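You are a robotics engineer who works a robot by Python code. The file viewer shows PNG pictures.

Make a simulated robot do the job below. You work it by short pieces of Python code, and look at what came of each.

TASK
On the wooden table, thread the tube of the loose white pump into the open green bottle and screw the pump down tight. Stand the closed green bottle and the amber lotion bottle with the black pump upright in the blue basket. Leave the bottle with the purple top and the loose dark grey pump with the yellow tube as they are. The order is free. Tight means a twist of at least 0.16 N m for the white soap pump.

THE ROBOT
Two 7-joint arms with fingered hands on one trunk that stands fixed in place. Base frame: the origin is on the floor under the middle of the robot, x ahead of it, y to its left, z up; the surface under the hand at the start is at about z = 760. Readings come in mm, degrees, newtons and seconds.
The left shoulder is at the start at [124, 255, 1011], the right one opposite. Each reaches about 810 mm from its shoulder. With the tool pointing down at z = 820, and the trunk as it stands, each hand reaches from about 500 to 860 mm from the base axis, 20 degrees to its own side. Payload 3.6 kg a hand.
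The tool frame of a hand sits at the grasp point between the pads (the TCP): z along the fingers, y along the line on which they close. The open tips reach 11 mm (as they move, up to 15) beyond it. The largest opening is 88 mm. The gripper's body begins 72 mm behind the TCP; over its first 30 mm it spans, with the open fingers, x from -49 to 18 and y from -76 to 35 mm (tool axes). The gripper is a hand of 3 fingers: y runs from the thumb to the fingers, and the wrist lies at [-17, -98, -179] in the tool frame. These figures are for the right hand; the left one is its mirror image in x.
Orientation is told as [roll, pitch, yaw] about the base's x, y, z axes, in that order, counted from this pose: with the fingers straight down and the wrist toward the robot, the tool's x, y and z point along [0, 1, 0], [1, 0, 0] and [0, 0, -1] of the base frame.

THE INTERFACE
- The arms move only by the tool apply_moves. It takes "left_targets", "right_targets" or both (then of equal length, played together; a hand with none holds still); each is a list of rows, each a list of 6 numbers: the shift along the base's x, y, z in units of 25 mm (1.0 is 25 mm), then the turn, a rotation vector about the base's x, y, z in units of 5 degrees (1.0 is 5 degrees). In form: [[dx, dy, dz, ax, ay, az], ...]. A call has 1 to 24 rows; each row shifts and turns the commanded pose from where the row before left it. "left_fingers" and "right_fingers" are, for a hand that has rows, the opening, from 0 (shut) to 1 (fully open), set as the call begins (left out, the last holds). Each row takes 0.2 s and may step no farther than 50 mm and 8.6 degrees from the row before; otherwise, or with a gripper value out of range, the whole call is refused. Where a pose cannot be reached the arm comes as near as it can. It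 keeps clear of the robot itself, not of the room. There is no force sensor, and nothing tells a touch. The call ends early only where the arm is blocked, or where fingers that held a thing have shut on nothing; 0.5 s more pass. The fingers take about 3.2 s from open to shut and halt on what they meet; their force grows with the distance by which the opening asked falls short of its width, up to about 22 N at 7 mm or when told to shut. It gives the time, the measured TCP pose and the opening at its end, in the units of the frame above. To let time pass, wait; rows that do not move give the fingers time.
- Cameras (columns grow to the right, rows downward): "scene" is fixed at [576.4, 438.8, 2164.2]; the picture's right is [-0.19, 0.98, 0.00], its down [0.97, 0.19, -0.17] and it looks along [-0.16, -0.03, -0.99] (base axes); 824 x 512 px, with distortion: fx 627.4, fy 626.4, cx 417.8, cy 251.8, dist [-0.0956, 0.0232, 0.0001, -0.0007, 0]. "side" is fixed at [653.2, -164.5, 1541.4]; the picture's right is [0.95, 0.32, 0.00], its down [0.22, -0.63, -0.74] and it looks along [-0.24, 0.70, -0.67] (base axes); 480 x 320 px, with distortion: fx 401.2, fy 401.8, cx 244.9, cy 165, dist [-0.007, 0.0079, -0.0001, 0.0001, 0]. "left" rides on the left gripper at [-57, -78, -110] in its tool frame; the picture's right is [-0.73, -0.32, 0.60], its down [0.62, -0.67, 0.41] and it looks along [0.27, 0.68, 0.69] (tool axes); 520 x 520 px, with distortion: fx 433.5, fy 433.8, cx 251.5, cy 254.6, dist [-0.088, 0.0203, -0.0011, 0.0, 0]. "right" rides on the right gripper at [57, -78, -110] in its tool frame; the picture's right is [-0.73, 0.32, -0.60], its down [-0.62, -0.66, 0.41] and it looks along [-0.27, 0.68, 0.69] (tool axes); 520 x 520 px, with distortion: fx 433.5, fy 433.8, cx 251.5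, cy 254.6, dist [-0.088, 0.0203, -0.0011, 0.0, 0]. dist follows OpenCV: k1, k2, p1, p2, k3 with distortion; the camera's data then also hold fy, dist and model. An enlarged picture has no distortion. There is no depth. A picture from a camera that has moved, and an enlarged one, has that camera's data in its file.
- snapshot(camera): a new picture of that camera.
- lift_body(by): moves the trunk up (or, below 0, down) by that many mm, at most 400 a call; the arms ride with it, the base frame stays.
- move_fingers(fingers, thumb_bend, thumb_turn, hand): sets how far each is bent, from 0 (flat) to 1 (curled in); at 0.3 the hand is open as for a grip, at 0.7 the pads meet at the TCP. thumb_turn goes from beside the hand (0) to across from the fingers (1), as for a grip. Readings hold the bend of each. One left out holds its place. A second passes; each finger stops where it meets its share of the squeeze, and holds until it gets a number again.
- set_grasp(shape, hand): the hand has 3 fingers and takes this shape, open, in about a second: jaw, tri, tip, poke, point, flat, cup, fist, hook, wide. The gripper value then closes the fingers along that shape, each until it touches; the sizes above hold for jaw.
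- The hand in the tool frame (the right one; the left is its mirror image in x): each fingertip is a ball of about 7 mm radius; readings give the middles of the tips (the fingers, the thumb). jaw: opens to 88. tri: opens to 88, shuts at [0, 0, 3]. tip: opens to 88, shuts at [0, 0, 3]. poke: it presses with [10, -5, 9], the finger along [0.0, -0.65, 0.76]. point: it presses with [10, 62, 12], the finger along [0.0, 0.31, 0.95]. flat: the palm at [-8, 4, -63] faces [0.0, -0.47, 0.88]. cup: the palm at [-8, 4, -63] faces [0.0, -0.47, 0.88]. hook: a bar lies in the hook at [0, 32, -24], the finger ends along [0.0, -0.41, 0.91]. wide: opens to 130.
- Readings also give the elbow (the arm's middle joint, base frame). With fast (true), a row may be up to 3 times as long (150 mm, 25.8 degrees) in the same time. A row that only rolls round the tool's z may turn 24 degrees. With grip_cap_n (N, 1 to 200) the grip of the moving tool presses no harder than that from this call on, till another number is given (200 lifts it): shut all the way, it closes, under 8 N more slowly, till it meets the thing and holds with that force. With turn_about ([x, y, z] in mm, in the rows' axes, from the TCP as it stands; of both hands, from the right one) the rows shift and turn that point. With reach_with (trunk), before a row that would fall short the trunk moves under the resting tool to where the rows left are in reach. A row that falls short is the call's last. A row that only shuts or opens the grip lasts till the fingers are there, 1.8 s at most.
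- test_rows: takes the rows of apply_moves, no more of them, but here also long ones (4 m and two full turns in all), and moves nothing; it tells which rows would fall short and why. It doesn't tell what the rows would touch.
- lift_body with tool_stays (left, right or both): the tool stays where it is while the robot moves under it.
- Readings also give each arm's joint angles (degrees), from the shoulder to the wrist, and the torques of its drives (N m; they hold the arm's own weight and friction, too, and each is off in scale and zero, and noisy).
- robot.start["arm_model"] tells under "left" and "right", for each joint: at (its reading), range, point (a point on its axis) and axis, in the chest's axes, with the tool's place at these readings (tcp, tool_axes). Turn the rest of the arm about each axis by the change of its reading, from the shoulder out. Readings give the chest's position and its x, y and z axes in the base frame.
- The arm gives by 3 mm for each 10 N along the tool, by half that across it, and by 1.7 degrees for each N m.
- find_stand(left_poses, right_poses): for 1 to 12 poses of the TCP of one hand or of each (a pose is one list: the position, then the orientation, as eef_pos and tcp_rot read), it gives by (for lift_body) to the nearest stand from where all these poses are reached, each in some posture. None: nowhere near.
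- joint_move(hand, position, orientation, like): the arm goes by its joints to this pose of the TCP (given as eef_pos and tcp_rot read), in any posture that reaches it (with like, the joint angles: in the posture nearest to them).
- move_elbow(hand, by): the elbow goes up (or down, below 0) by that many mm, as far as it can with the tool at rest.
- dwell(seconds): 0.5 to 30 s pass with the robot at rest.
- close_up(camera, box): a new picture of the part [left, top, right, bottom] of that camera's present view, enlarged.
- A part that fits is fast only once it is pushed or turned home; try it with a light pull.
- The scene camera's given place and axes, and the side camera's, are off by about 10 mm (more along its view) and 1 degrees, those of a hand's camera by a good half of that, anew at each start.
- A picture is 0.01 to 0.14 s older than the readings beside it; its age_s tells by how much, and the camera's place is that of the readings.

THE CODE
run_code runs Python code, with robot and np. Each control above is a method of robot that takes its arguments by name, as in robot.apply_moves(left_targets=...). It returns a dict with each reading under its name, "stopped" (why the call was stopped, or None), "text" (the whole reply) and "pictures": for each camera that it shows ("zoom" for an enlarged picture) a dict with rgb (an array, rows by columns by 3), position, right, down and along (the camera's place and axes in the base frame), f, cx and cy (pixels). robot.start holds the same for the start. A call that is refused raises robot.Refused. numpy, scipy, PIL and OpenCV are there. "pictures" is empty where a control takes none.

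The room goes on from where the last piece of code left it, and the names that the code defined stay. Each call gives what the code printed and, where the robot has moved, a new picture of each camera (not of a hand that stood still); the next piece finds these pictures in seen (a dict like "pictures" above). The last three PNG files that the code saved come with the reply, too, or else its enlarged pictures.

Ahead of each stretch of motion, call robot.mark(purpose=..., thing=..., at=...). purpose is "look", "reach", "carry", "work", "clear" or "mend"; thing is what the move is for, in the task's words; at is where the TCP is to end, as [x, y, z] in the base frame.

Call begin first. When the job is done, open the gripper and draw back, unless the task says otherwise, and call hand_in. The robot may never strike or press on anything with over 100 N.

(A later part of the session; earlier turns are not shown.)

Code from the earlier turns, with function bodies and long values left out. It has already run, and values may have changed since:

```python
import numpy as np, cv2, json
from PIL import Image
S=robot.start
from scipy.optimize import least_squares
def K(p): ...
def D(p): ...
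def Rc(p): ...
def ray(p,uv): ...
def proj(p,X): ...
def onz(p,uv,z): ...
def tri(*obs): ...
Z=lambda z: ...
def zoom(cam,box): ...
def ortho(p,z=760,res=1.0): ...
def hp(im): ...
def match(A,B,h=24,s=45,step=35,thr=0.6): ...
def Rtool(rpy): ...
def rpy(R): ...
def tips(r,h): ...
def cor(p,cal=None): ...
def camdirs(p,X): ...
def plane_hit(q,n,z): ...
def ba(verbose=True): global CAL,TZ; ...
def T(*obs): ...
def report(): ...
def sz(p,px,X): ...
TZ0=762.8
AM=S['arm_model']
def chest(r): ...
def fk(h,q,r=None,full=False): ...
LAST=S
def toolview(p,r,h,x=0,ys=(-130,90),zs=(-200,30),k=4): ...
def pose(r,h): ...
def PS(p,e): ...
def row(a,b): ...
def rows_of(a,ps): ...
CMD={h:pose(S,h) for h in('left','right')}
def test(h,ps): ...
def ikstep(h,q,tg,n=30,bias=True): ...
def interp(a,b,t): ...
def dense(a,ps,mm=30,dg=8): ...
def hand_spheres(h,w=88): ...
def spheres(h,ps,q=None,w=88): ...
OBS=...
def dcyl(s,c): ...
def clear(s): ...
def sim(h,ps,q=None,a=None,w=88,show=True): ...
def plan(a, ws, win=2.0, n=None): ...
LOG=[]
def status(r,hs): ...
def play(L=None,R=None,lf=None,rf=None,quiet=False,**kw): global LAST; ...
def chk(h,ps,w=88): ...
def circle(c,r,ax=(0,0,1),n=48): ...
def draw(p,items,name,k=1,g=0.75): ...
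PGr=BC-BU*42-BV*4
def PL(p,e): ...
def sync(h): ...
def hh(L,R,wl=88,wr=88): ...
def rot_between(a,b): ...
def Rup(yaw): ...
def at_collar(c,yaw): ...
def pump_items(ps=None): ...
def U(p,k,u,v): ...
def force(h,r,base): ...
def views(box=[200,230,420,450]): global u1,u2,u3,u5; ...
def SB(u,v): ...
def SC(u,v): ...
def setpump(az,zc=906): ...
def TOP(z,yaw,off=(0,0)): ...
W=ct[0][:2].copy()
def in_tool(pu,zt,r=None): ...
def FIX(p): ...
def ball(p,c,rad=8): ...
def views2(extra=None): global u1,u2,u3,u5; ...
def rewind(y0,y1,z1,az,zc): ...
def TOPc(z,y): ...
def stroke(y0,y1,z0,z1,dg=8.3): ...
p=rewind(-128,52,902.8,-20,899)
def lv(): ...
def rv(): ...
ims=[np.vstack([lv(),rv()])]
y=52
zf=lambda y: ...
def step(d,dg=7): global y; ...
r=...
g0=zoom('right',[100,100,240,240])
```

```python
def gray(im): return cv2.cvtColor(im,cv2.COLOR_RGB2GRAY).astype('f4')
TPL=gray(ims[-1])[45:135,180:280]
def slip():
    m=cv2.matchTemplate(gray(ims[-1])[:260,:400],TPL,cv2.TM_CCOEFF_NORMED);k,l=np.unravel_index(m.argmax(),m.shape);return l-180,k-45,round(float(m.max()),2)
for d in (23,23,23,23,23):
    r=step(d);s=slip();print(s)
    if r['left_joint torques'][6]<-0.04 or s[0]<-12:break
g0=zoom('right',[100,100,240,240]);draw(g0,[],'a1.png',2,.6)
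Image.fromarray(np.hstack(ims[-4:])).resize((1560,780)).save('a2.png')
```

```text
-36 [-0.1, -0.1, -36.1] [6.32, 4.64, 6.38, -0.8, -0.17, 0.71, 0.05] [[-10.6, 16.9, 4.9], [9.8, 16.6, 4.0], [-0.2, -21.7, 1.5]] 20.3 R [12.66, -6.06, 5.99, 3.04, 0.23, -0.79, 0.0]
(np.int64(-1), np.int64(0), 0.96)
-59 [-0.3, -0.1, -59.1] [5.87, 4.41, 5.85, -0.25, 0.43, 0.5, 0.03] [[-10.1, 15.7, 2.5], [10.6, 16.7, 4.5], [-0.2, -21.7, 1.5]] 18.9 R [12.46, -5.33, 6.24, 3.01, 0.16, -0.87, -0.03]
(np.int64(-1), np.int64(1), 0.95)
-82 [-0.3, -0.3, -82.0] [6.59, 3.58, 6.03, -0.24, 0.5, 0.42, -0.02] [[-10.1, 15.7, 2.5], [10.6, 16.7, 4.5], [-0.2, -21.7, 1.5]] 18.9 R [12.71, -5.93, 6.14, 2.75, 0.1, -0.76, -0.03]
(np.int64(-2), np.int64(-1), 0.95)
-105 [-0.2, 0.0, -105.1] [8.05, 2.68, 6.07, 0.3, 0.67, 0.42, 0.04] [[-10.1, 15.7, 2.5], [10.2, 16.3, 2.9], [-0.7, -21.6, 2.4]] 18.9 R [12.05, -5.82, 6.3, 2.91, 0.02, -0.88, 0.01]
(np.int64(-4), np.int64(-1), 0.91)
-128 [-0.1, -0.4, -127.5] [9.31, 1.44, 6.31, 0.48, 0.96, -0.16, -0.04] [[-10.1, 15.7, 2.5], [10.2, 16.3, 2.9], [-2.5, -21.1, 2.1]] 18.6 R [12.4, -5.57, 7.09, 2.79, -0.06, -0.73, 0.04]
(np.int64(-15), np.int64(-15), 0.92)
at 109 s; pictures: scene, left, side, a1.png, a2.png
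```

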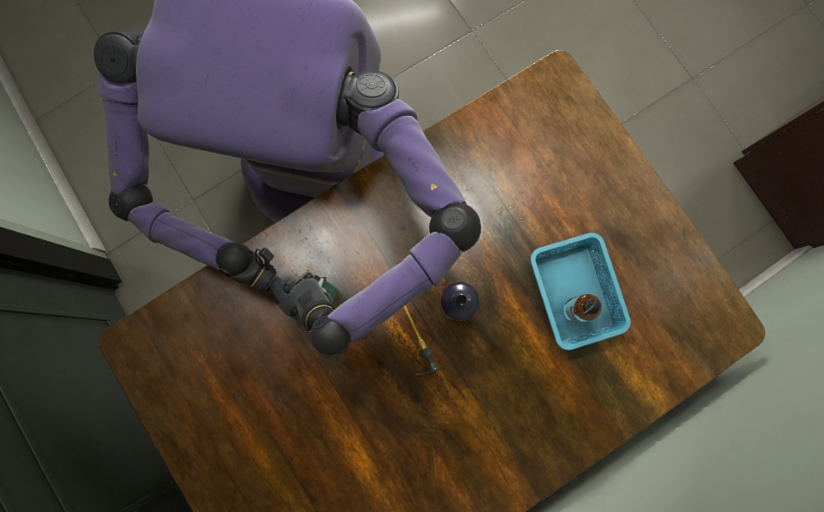

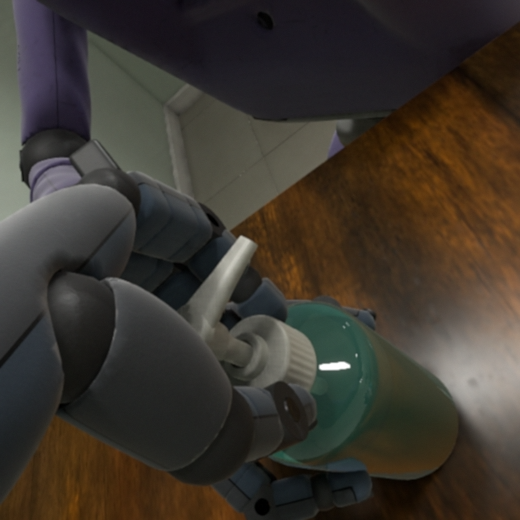

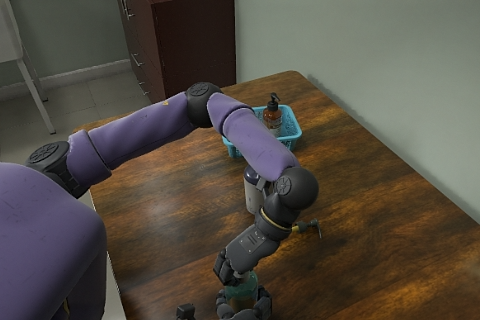

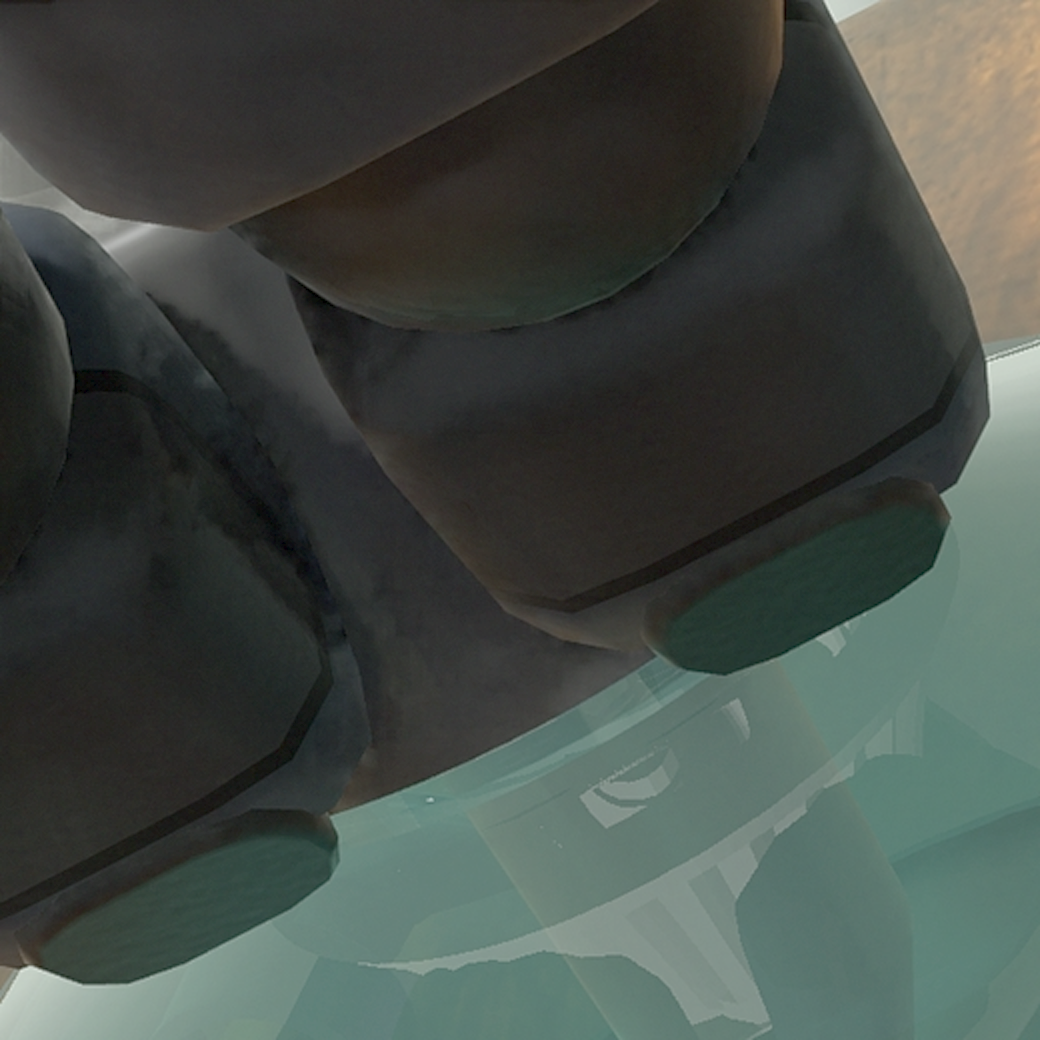

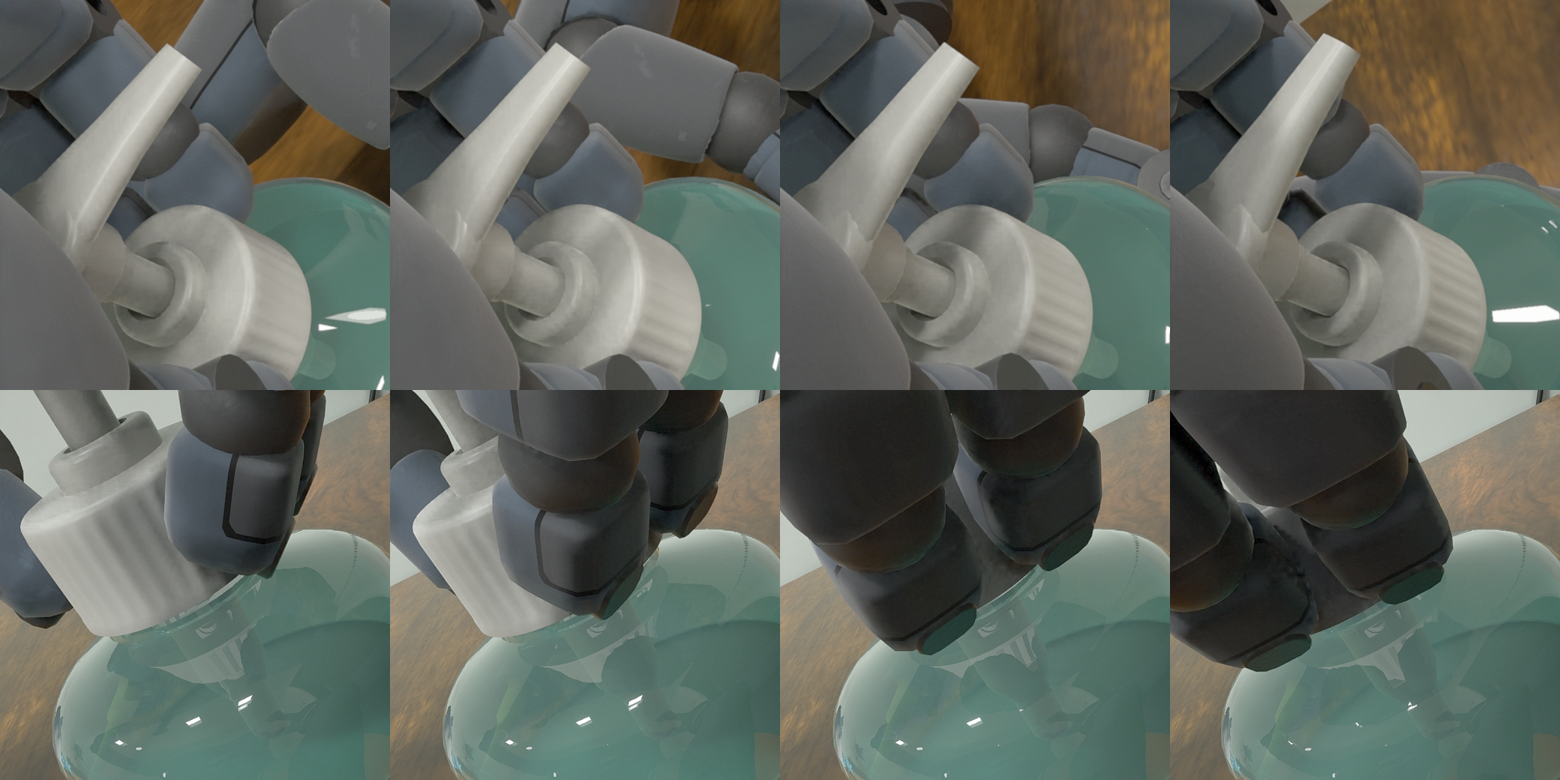

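```python
print(robot.snapshot(camera='side').keys())
chk('left',stroke(-128,-170,900.6,900.3),30)
zf=lambda y:900.6-1.0*(-128-y)/180
sm0=zoom('right',[215,125,315,225])
r=step(8,4);print(slip(),r['right_fingertips'],r['right_tcp_rot'])
sm1=zoom('right',[215,125,315,225])
Image.fromarray(np.hstack([draw(sm0,[],None,1,1),draw(sm1,[],None,1,1)])).save('a1.png')
Image.fromarray(np.hstack(ims[-3:])).resize((1170,780)).save('a2.png')
```

```text
dict_keys(['stopped', 'text', 'taken', 'pictures'])
left 7 rows; err 0.0 [ -51.  146.   66.   83.  140. -104. -124.] {'green': -1, 'pump': -3} every row is in reach
-136 [0.0, -0.1, -135.7] [8.98, 2.27, 6.71, -0.03, 1.09, -0.45, -0.1] [[-10.1, 15.7, 2.5], [10.2, 16.3, 2.9], [-3.3, -20.7, 2.6]] 18.6 R [12.71, -4.68, 6.98, 2.81, 0.0, -0.95, 0.03]
(np.int64(-18), np.int64(-14), 0.9) [[9.8, 34.2, 4.1], [-9.5, 34.6, 3.3], [2.2, -37.3, 3.2]] [65.0, -0.4, 19.4]
at 110 s; pictures: scene, left, side, a1.png, a2.png
```

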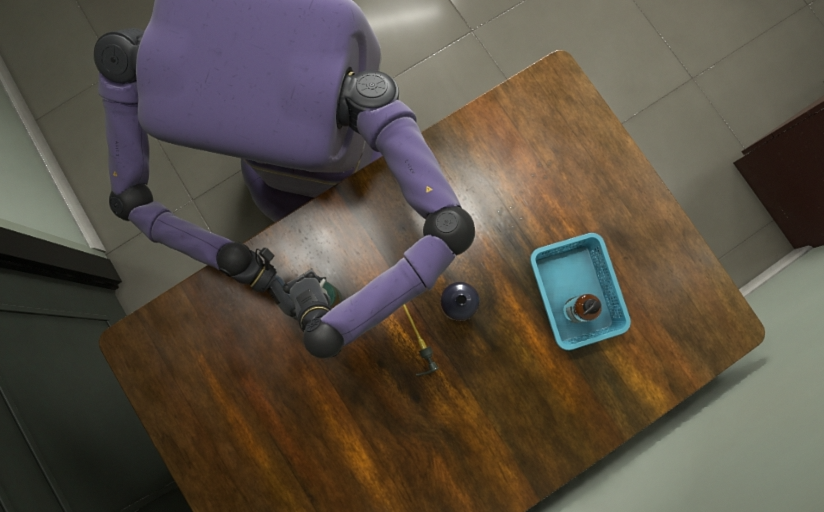

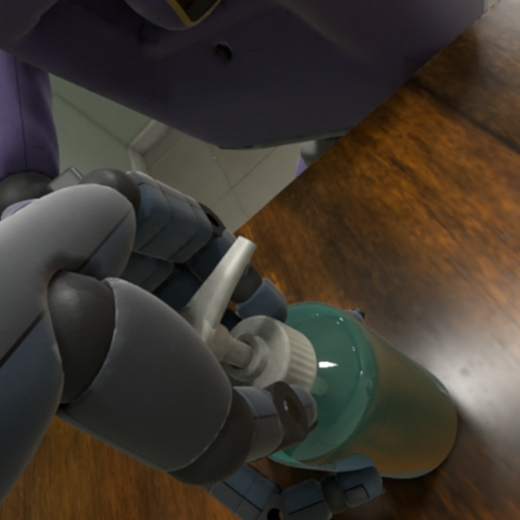

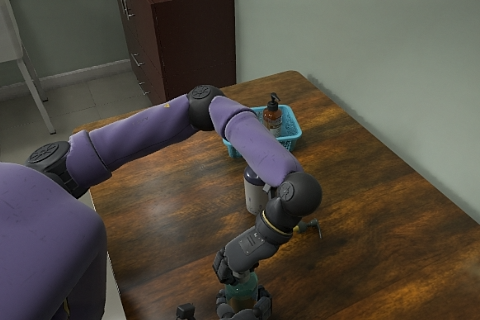

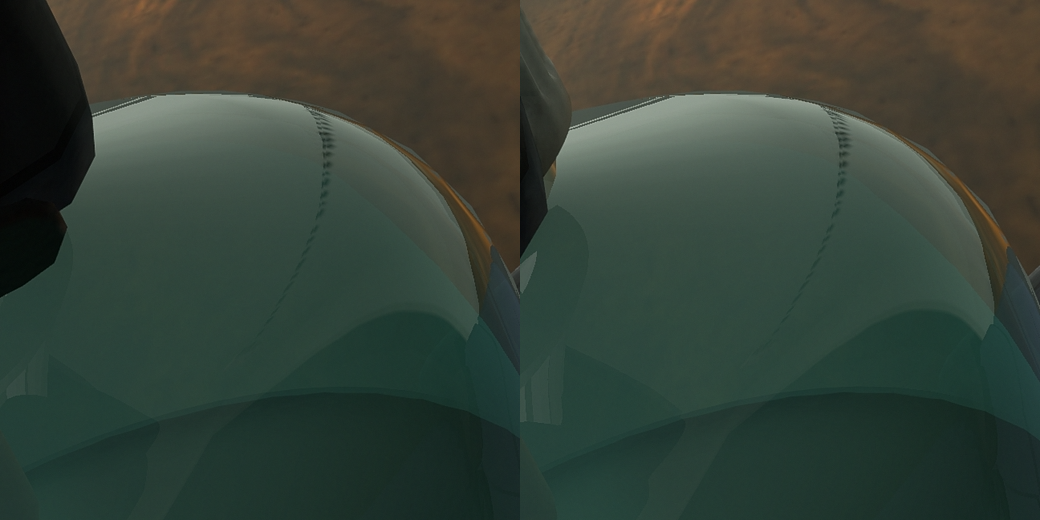

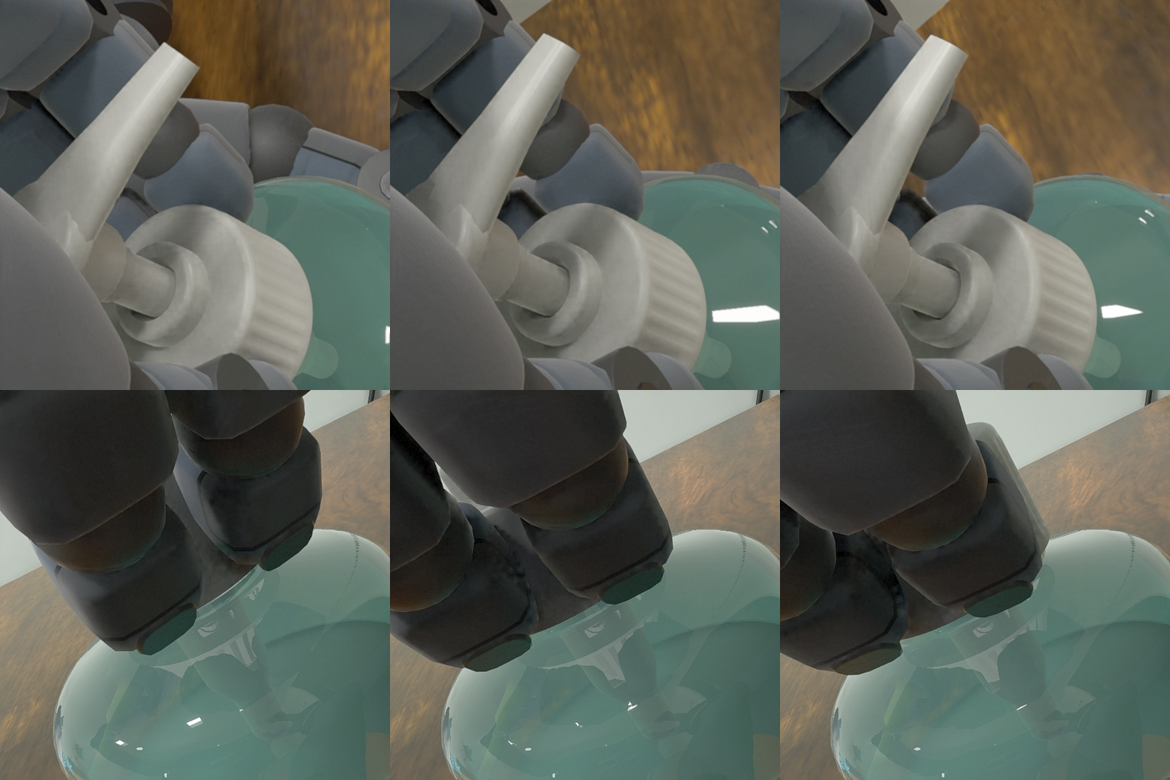

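```python
def grav_reg(h,r):
    m=AM[h];q=r[h+'_joint angles'];P,R,pts,axs=fk(h,q,r,True);cp,cR=chest(r);Rl=np.eye(3);cols=[];up=np.array([0,0,9.81])
    for i in range(7):
        a=np.array(m['axis'][i]);Rl=Rl@cv2.Rodrigues(a/np.linalg.norm(a)*np.radians(q[i]-m['at'][i]))[0]
        if i in(2,4,6):
            mask=np.arange(7)<=i;org=pts[5] if i==6 else pts[i]
            cols.append(mask*np.einsum('ij,ij->i',axs,np.cross((org-pts)/1000,up)))
            for v in (cR@Rl).T: cols.append(mask*(axs@np.cross(v*.05,up)))
    return np.c_[np.array(cols).T,np.eye(7)]
free=[S]+[l for l in LOG if l['time_s'] in (3.8,5.4,17.3,21.5,23.1,32.1,37.2,38.8,43.0,47.0,50.1,58.0,66.2,67.4,75.0,80.9,90.1,96.2)]
A_=np.array([grav_reg('left',l) for l in free]);b_=np.array([l['left_joint torques'] for l in free]);sg=np.array([.4,.5,.3,.3,.06,.06,.03])
def rs(x): return np.r_[(((A_@x[:19])*(1+x[19:])-b_)/sg).ravel(),x[19:]/.06,x[:19]/5]
GX=least_squares(rs,np.zeros(26)).x;e_=(A_@GX[:19])*(1+GX[19:])-b_;print(len(free),e_.std(0),GX[19:])
def twist(r,tq=None,n=1):
    d=(np.array(r['left_joint torques']) if tq is None else tq)/(1+GX[19:])-grav_reg('left',r)@GX[:19]
    P,R,pts,axs=fk('left',r['left_joint angles'],r,True);J=np.c_[np.cross(axs,P-pts)/1000,axs]
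    s=np.array([.45,.6,.35,.35,.08,.08,.03/np.sqrt(min(n,4))]);pr=np.array([8,8,8,.12,.12,2.])
    C=np.linalg.inv((J/s[:,None]).T@(J/s[:,None])+np.diag(1/pr**2));w=C@(J/s[:,None]).T@(d/s)
    return 'twist %.3f +- %.3f'%(-w[5],np.sqrt(C[5,5])),w[:5].round(2),d.round(2)
for l in LOG[-11:]: print(l['left_tcp_rot'][2],*twist(l))
def avg(n=4):
    rs_=[robot.dwell(seconds=0.5) for _ in range(n)];t=np.array([x['left_joint torques'] for x in rs_]);print(t[:,6]);print(*twist(rs_[-1],t.mean(0),n))
avg(3)
```

```text
19 [0.33 0.46 0.21 0.19 0.04 0.05 0.02] [-0.15  0.07  0.05 -0.06  0.04  0.03 -0.01]
51.7 twist 0.036 +- 0.074 [ 0.33  0.15 -0.49  0.01  0.03] [-0.09  0.26 -0.23 -0.17  0.    0.02 -0.04]
51.5 twist -0.033 +- 0.074 [-0.7  -1.38 -0.01  0.01  0.  ] [-0.05  0.6   0.27  0.22  0.16  0.21  0.01]
27.0 twist -0.034 +- 0.075 [-0.35 -1.53 -1.23 -0.05  0.07] [-0.23  0.04 -0.24  0.    0.33  0.37  0.04]
6.9 twist -0.027 +- 0.074 [ 0.34 -1.93 -1.98  0.01  0.06] [-0.94  0.82 -0.12  0.06  0.28  0.33  0.05]
-13.2 twist -0.038 +- 0.073 [-0.76 -0.25 -0.99 -0.01 -0.01] [-0.21 -0.08 -0.55  0.45  0.2  -0.03  0.03]
-36.1 twist -0.000 +- 0.075 [ 0.89 -1.53 -1.55  0.04 -0.  ] [-0.6   0.91 -0.13  0.2   0.01  0.13  0.01]
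-59.1 twist 0.092 +- 0.077 [-0.3  -2.15 -3.25 -0.01  0.06] [-1.58  1.19 -0.85  0.56  0.26 -0.11 -0.01]
-82.0 twist 0.108 +- 0.077 [ 0.16 -2.06 -3.23 -0.01  0.04] [-1.52  1.08 -0.77  0.42  0.06 -0.01 -0.06]
-105.1 twist -0.021 +- 0.074 [-0.43 -2.53 -2.71  0.02 -0.04] [-0.7   0.75 -0.67  0.97  0.07  0.21 -0.  ]
-127.5 twist 0.132 +- 0.072 [-1.95 -1.11 -0.6  -0.01 -0.04] [-0.03  0.1  -0.3   1.1   0.3  -0.16 -0.08]
-135.7 twist 0.269 +- 0.070 [-2.18 -0.92  0.02 -0.01  0.05] [-0.66  1.04  0.16  0.56  0.44 -0.38 -0.14]
[-0.09 -0.07 -0.12]
twist 0.232 +- 0.066 [-2.28 -1.07 -0.49 -0.01  0.01] [-0.32  0.69 -0.24  0.91  0.39 -0.3  -0.13]
at 112 s; pictures: scene, side
```

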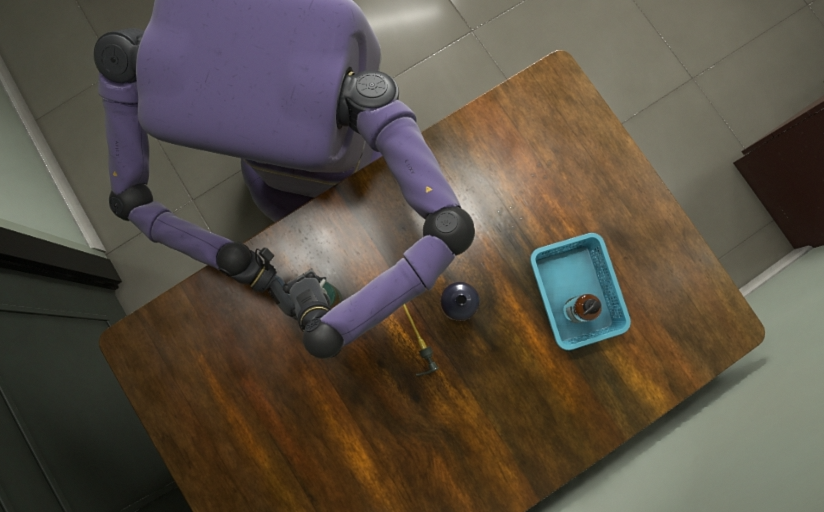

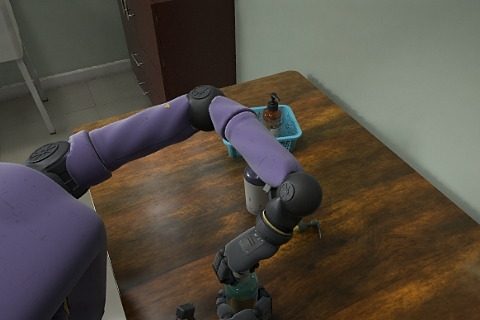

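```python
r=step(7,3.5);print(slip(),r['right_fingertips'],r['right_tcp_rot']);print(*twist(r));avg(2)
sm2=zoom('right',[215,125,315,225])
Image.fromarray(np.hstack([draw(s_,[],None,1,1) for s_ in(sm0,sm1,sm2)])).save('a1.png')
Image.fromarray(np.hstack(ims[-3:])).resize((1170,780)).save('a2.png')
```

```text
-143 [0.0, -0.3, -142.7] [9.28, 2.29, 6.31, -0.07, 0.9, -0.38, -0.15] [[-10.1, 15.7, 2.5], [10.2, 16.3, 2.9], [-0.8, -20.6, 2.0]] 18.6 R [13.19, -5.77, 6.36, 2.48, 0.17, -0.92, -0.09]
(np.int64(-38), np.int64(-9), 0.9) [[9.8, 34.2, 4.1], [-9.5, 34.6, 3.3], [2.2, -37.3, 3.2]] [65.1, -0.4, 19.3]
twist 0.292 +- 0.070 [-1.46 -0.93 -0.58  0.01  0.04] [-0.49  1.18 -0.16  0.5   0.27 -0.26 -0.19]
[-0.12 -0.12]
twist 0.211 +- 0.066 [-0.88 -0.78 -0.42  0.01 -0.03] [ 0.1   0.41 -0.16  0.74  0.13 -0.1  -0.16]
at 114 s; pictures: scene, left, side, a1.png, a2.png
```

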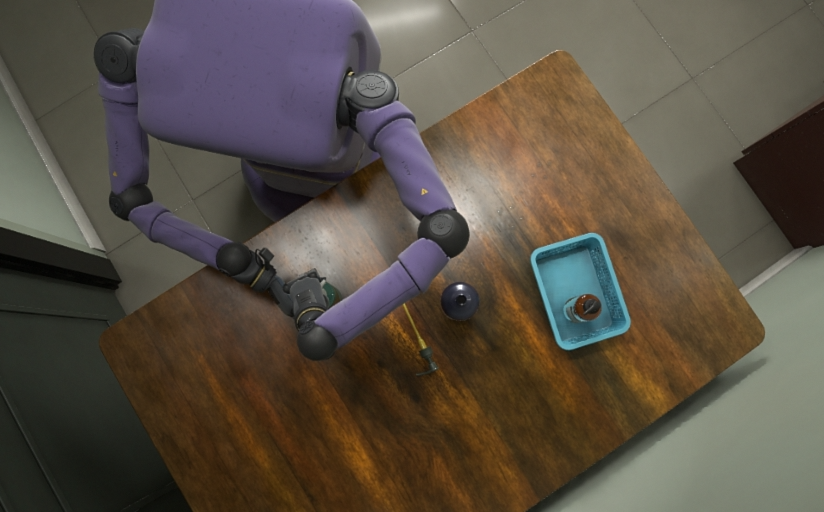

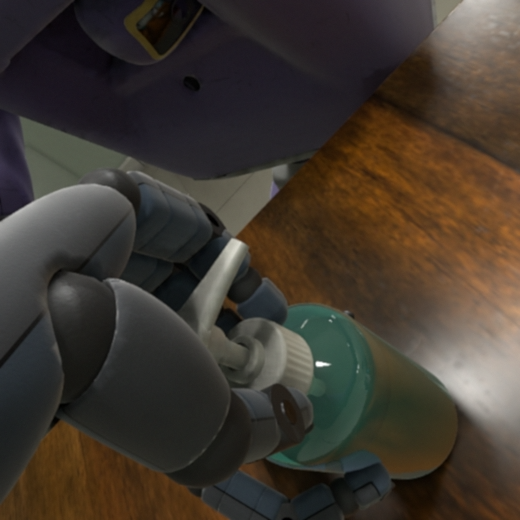

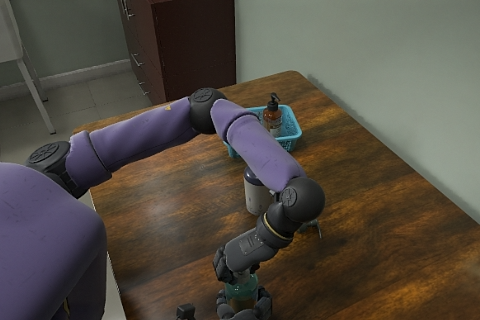

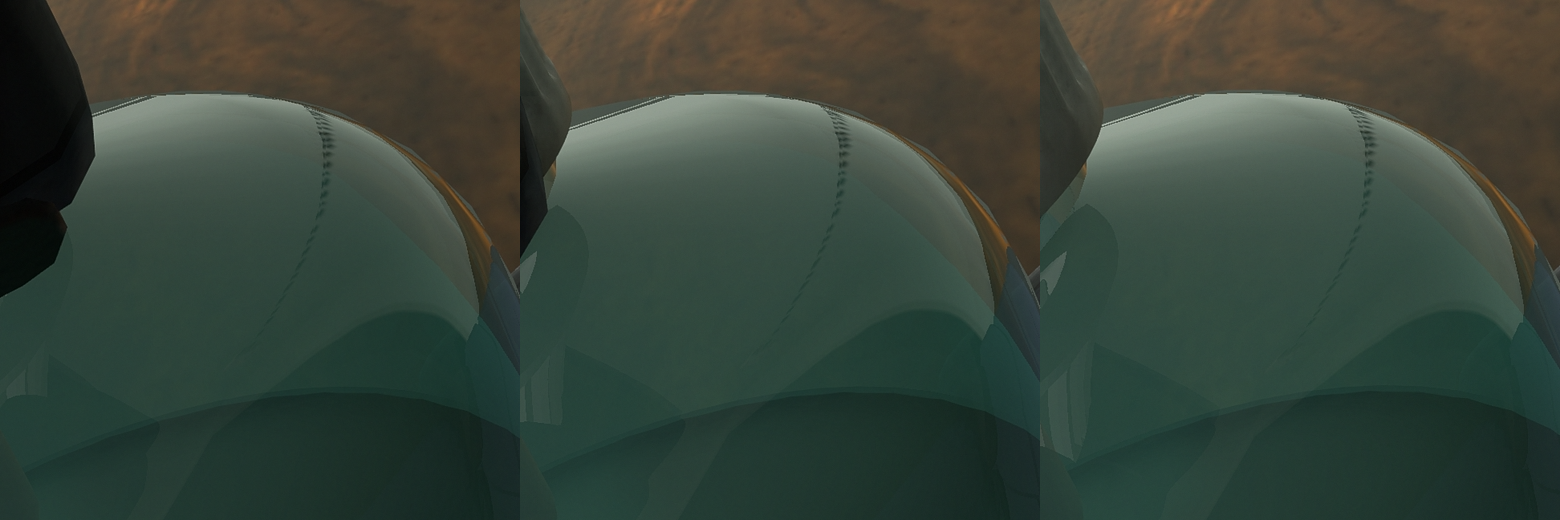

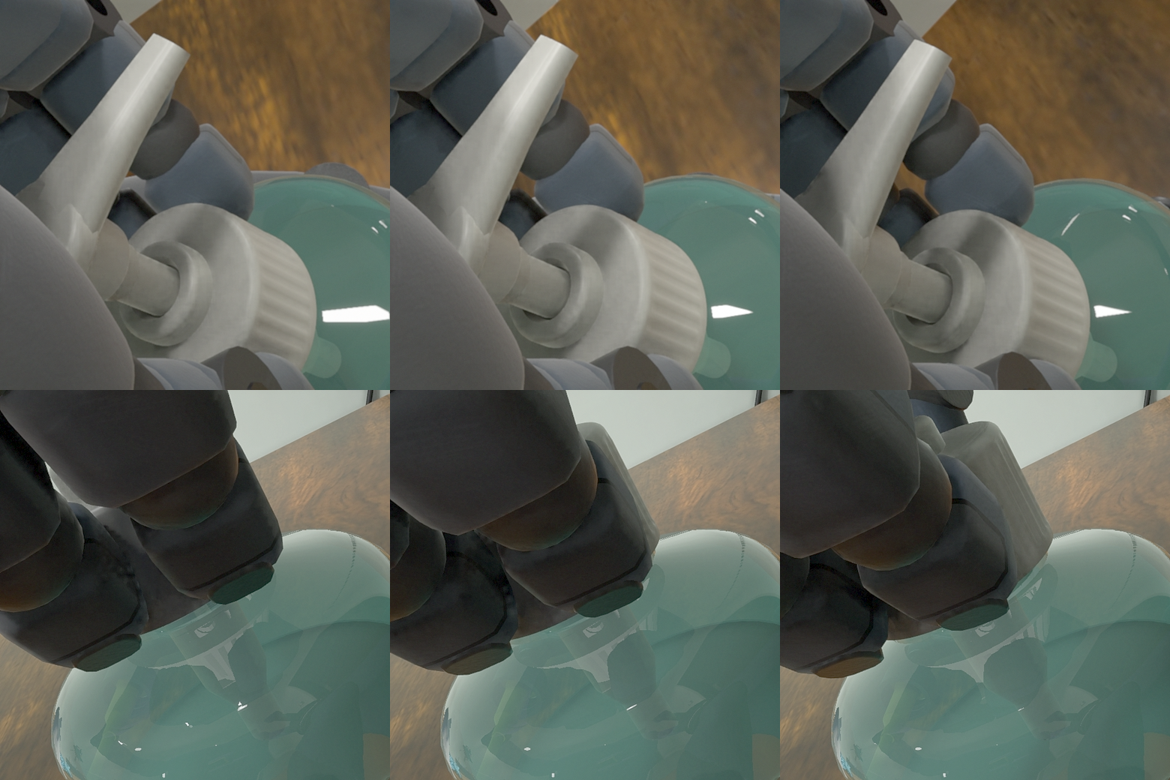

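```python
r=step(6,3);print(slip(),r['right_fingertips'],r['right_tcp_rot']);print(*twist(r));avg(2)
sm3=zoom('right',[215,125,315,225])
Image.fromarray(np.hstack([draw(s_,[],None,1,1) for s_ in(sm1,sm2,sm3)])).save('a1.png')
Image.fromarray(np.hstack(ims[-3:])).resize((1170,780)).save('a2.png')
```

```text
-149 [-0.3, -0.4, -148.3] [9.38, 1.85, 6.43, -0.41, 0.37, -0.38, -0.22] [[-10.1, 15.7, 2.5], [11.0, 16.2, 3.1], [-2.2, -21.1, 1.7]] 18.6 R [12.45, -6.31, 6.03, 3.27, 0.23, -0.86, -0.12]
(np.int64(-48), np.int64(-17), 0.87) [[9.7, 33.6, 3.2], [-9.8, 34.0, 3.0], [2.2, -37.3, 3.2]] [64.9, -0.3, 19.1]
twist 0.353 +- 0.069 [ 0.37  0.19 -0.86  0.06  0.01] [-0.53  0.8   0.05  0.23 -0.22 -0.2  -0.26]
[-0.17 -0.22]
twist 0.289 +- 0.065 [ 0.41  0.09 -1.33  0.04 -0.02] [-0.19  0.55 -0.43  0.38 -0.25 -0.09 -0.24]
at 116 s; pictures: scene, left, side, a1.png, a2.png
```

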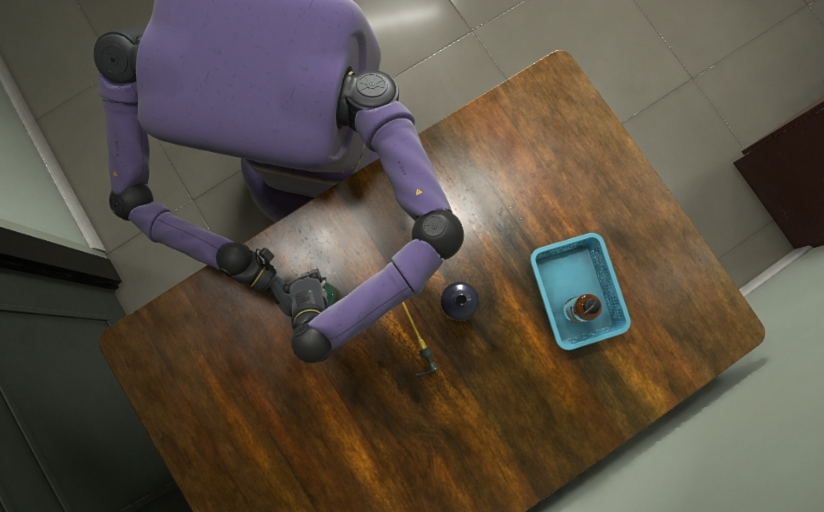

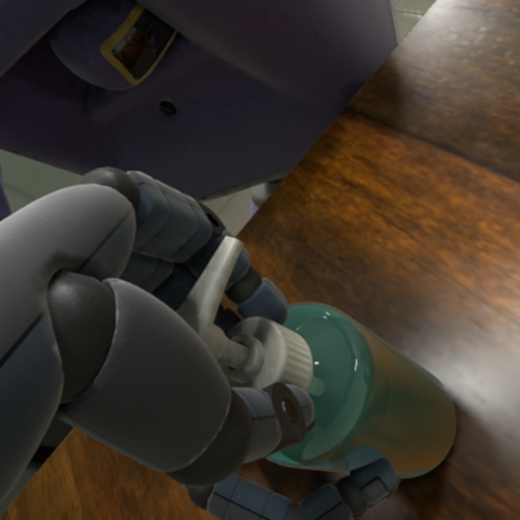

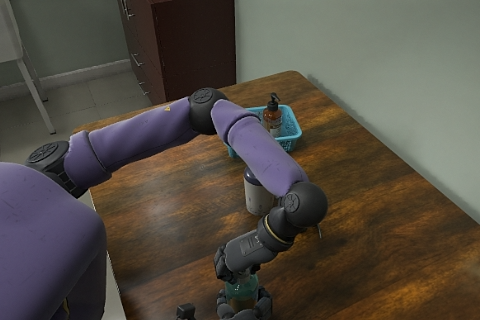

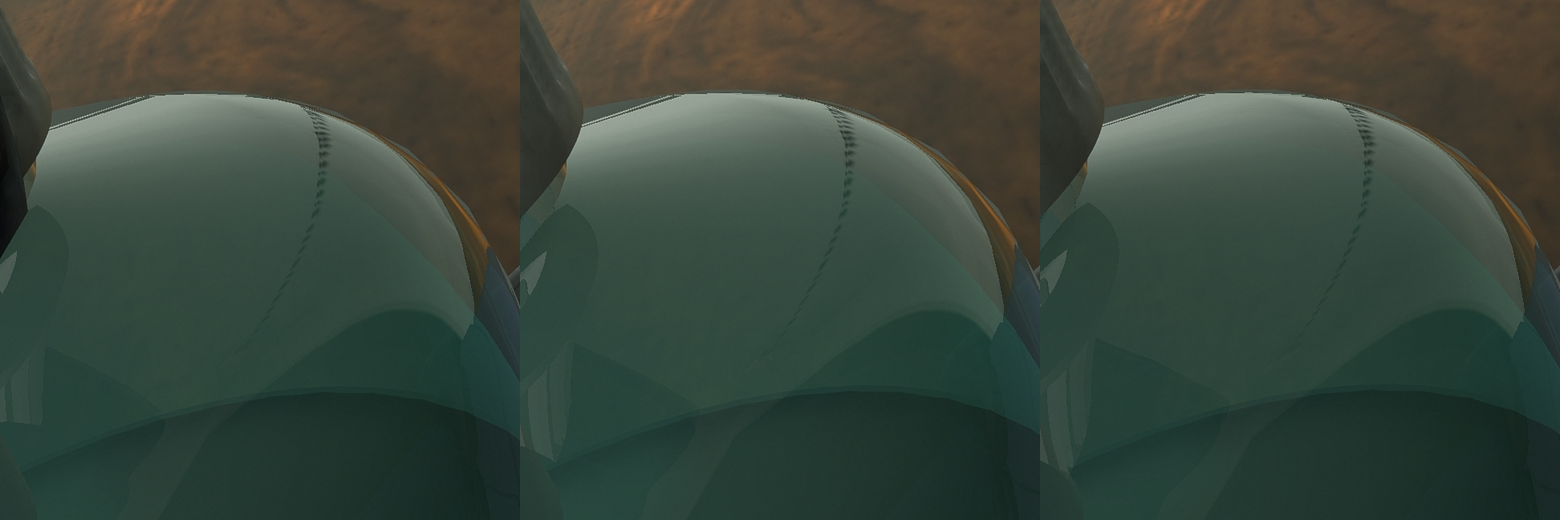

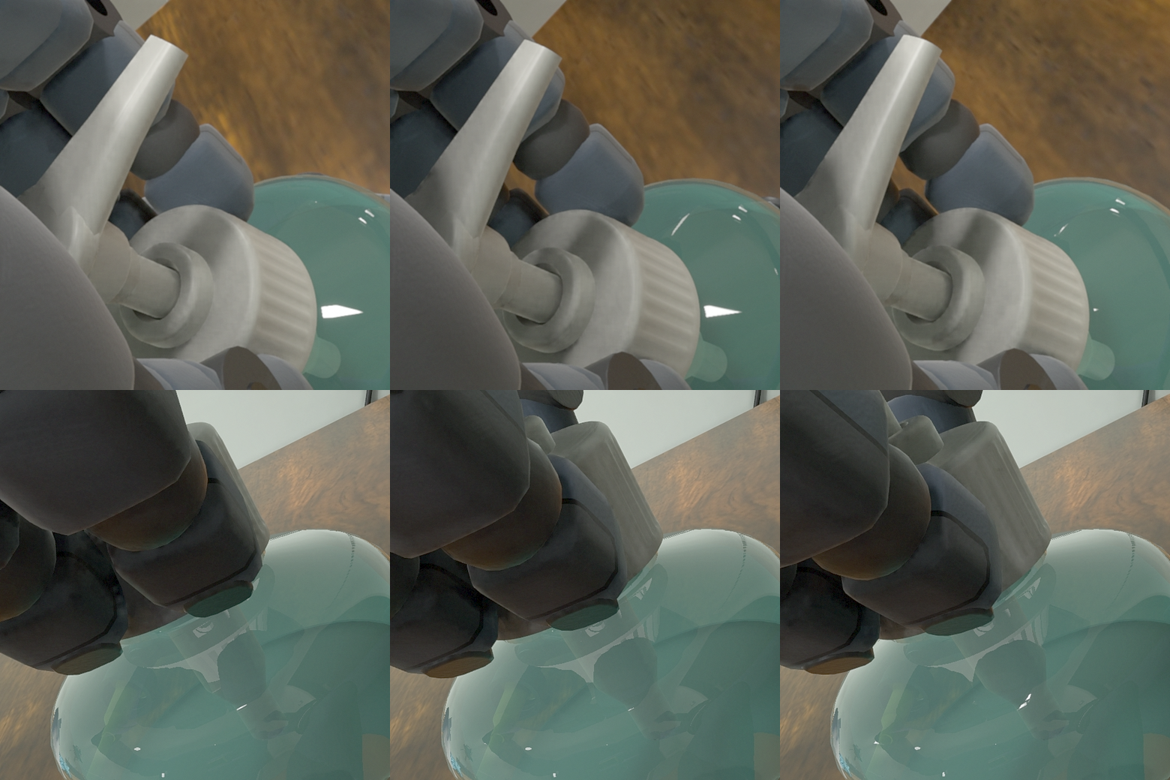

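```python
OBS.pop('pump');OBS['green']=[(*W,32,TZ0,885)]
Pr,Rr=CMD['right']
endR=(Pr-Rr[:,2]*150+[-10,-15,25],Rr)
pr=plan(CMD['right'],[((Pr-Rr[:,2]*70,Rr),18,8),(endR,28,8)],win=2);chk('right',pr,88)
P,R=CMD['left'];ZG=P[2];RL0=LAST
pl=[CMD['left']]*4+plan(CMD['left'],[((P+[0,0,20],R),7,8)],win=2);print(hh(pl,pr,30,88))
robot.mark(purpose='clear',thing='green bottle',at=[float(v) for v in endR[0]])
r=play(R=[CMD['right']],rf=1.0);print(r['left_eef_pos'],*twist(r));ims.append(np.vstack([lv(),rv()]))
robot.mark(purpose='carry',thing='green bottle',at=[*map(float,PGr),903])
r=play(L=pl,R=pr);print(*twist(r));ims.append(np.vstack([lv(),rv()]))
Image.fromarray(np.hstack([i[:520] for i in ims[-3:]])).save('a2.png')
draw(zoom('right',[0,150,200,350]),[],'a1.png',2,.6)
```

```text
right 10 rows; err 0.0 [  85.   27.  -71.  104. -110.   33. -101.] {'green': 8, 'table': 37} every row is in reach
[40, 42, 45, 48, 53, 65, 82, 100, 105, 107]
t 117.8 stopped None chest [109.1, 0.4, 1016.2]
right [512.1, 223.7, 825.5] [65.0, -0.1, 19.8] cmd [509.6 224.8 826.4] [65.  0. 20.] w 87.9 [[9.7, 52.5, 2.9], [-9.8, 51.4, 3.2], [-0.3, -52.6, 1.1]] 
   q [72.8, 3.2, -74.0, 89.6, -138.4, 32.0, -90.7] tq [12.6, -5.11, 6.15, 2.86, -0.02, -0.7, -0.1] elb [388.5, -243.2, 847.6]
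[510.3, 223.6, 900.2] twist -0.040 +- 0.069 [ 0.22  0.16 -0.18 -0.02 -0.03] [ 0.19 -0.53 -0.12  0.11 -0.07  0.08  0.01]
t 121.1 stopped None chest [109.4, 0.1, 1016.1]
left [511.1, 222.8, 918.7] [-0.3, -0.3, -149.0] cmd [509.2 225.5 920.5] [   0.    0. -149.] w 18.9 [[-10.4, 17.4, 3.6], [9.9, 17.1, 3.9], [-1.0, -20.0, 2.1]] 
   q [-53.0, 140.3, 73.6, 84.5, 142.2, -99.4, -103.8] tq [11.08, 0.55, 7.65, -0.92, 0.98, -0.35, 0.08] elb [366.5, 430.8, 1098.5]
right [547.0, 81.6, 915.7] [65.1, -0.1, 19.9] cmd [546.1  82.1 914.8] [65.  0. 20.] w 87.9 [[9.7, 52.5, 2.9], [-9.8, 51.4, 3.2], [-0.3, -52.6, 1.1]] 
   q [85.1, 27.3, -70.4, 105.2, -110.4, 33.4, -100.9] tq [13.03, -1.43, 7.12, 1.42, -0.04, -0.73, -0.08] elb [397.8, -372.2, 918.1]
twist -0.005 +- 0.069 [-0.1   0.18  4.19 -0.02 -0.01] [ 1.48 -0.46  1.26 -0.23  0.37 -0.18  0.04]
at 121 s; pictures: scene, right, left, side, a2.png, a1.png
```

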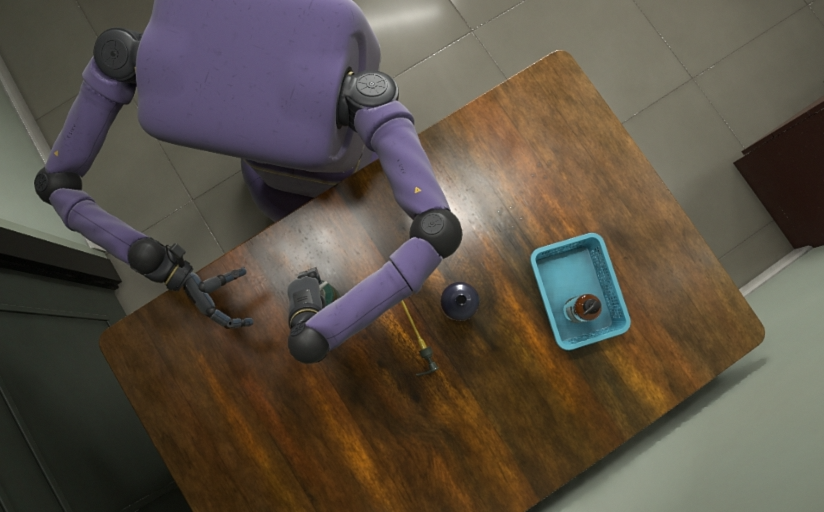

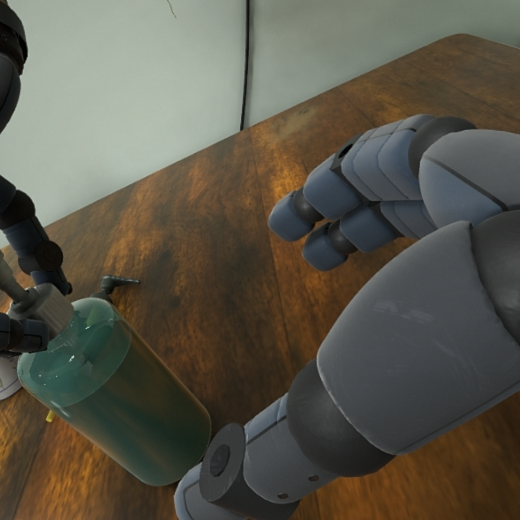

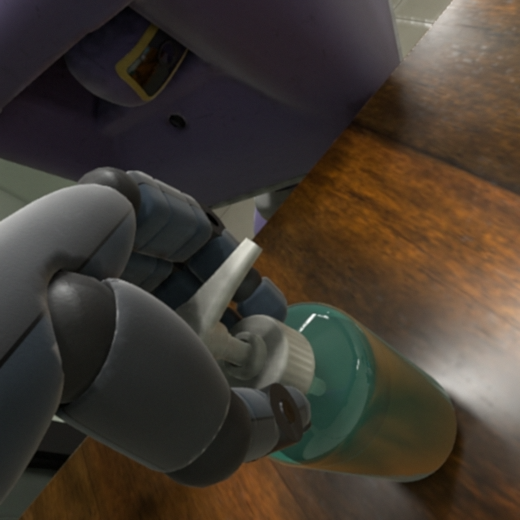

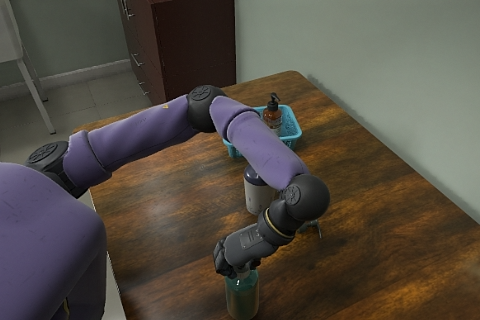

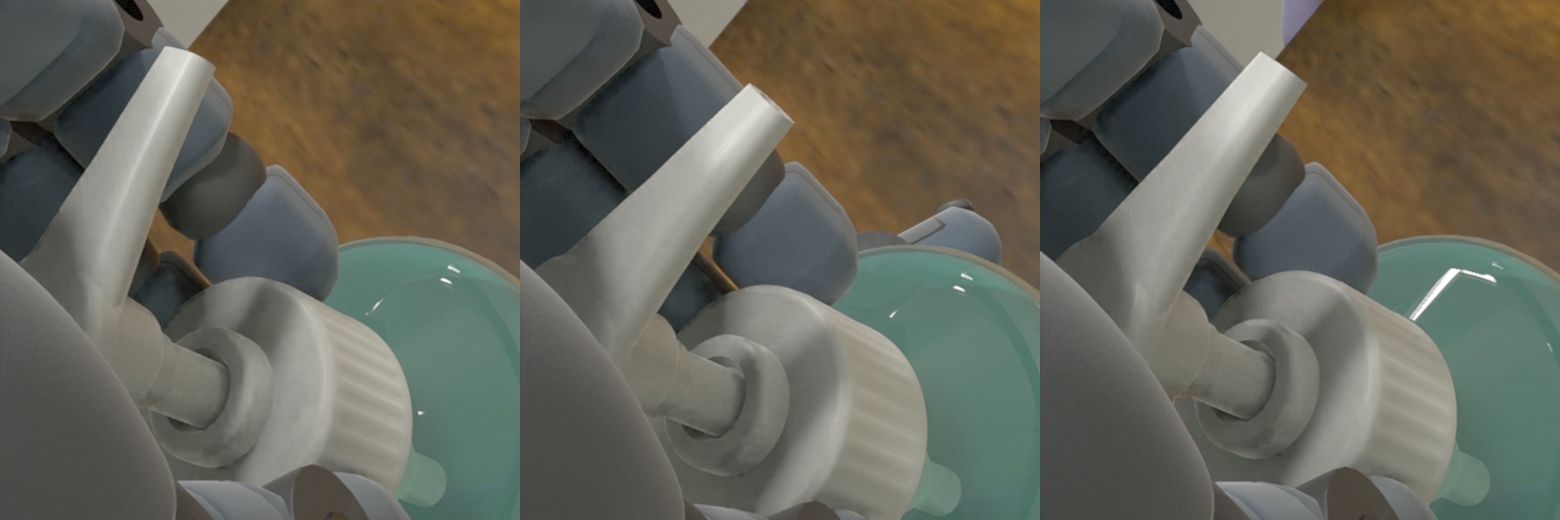

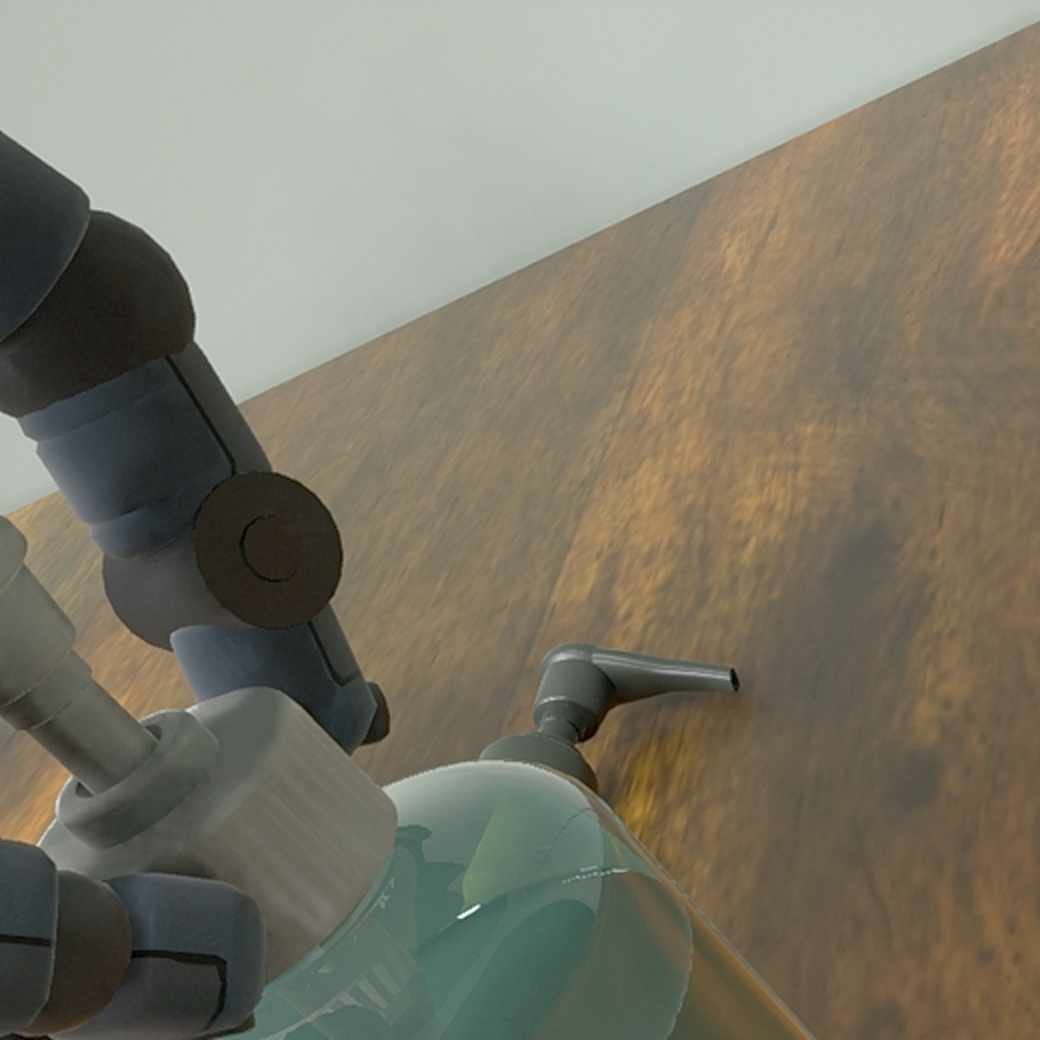

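```python
OBS.pop('green');eF=[0,0,-30]
ws=[(PS([400,315,945],[0,0,-110]),26,6),(PS([335,440,975],[0,0,-80]),28,6),(PS([328,560,998],[0,0,-56]),28,6),(PS([*PGr,998],eF),28,6),(PS([*PGr,922],eF),16,6)]
p=plan(CMD['left'],ws,win=3);chk('left',p,30)
cl={}
for P,R in p:
    s=np.array([[P[0]+26*np.cos(a),P[1]+26*np.sin(a),P[2]-dz,6] for a in np.radians(np.arange(0,360,30)) for dz in(131,90,50,25)])
    for k,v in clear(s).items():cl[k]=min(cl.get(k,999),round(v))
print(cl)
assert min(cl.values())>12 and 'every row' in test('left',p[1::2])['text']
r=play(L=p);print(*twist(r))
s2=zoom('side',[205,50,335,165]);c2=zoom('scene',[515,225,645,360])
P=np.array(r['left_eef_pos']);it=[circle([P[0],P[1],TZ0+2+P[2]-900.2],31),tips(LAST,'left')]
draw(s2,it,'b.png',2);draw(c2,it,'a.png',1)
```

```text
left 31 rows; err 0.0 [ -48.   85.   94.   47.  104. -102.  -72.] {'amber': 42} every row is in reach
{'purple': 58, 'grey': 39, 'basket': 26, 'amber': 23, 'table': 21}
t 128.1 stopped None chest [108.6, 2.1, 1016.3]
left [345.7, 736.4, 920.6] [-0.1, 0.2, -30.1] cmd [345.2 738.1 922. ] [  0.   0. -30.] w 18.9 [[-10.4, 17.4, 3.6], [9.9, 17.1, 3.9], [-0.1, -21.4, 2.0]] 
   q [-37.4, 83.3, 86.9, 49.9, 101.3, -102.8, -70.3] tq [2.26, 10.65, 5.55, 1.93, 1.06, 0.32, 0.04] elb [118.1, 567.9, 1006.7]
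twist 0.054 +- 0.074 [ 1.23 -0.46  1.9  -0.04 -0.03] [ 0.43  1.37  0.58 -0.01  0.45  0.14 -0.  ]
at 128 s; pictures: scene, left, side, b.png, a.png
```

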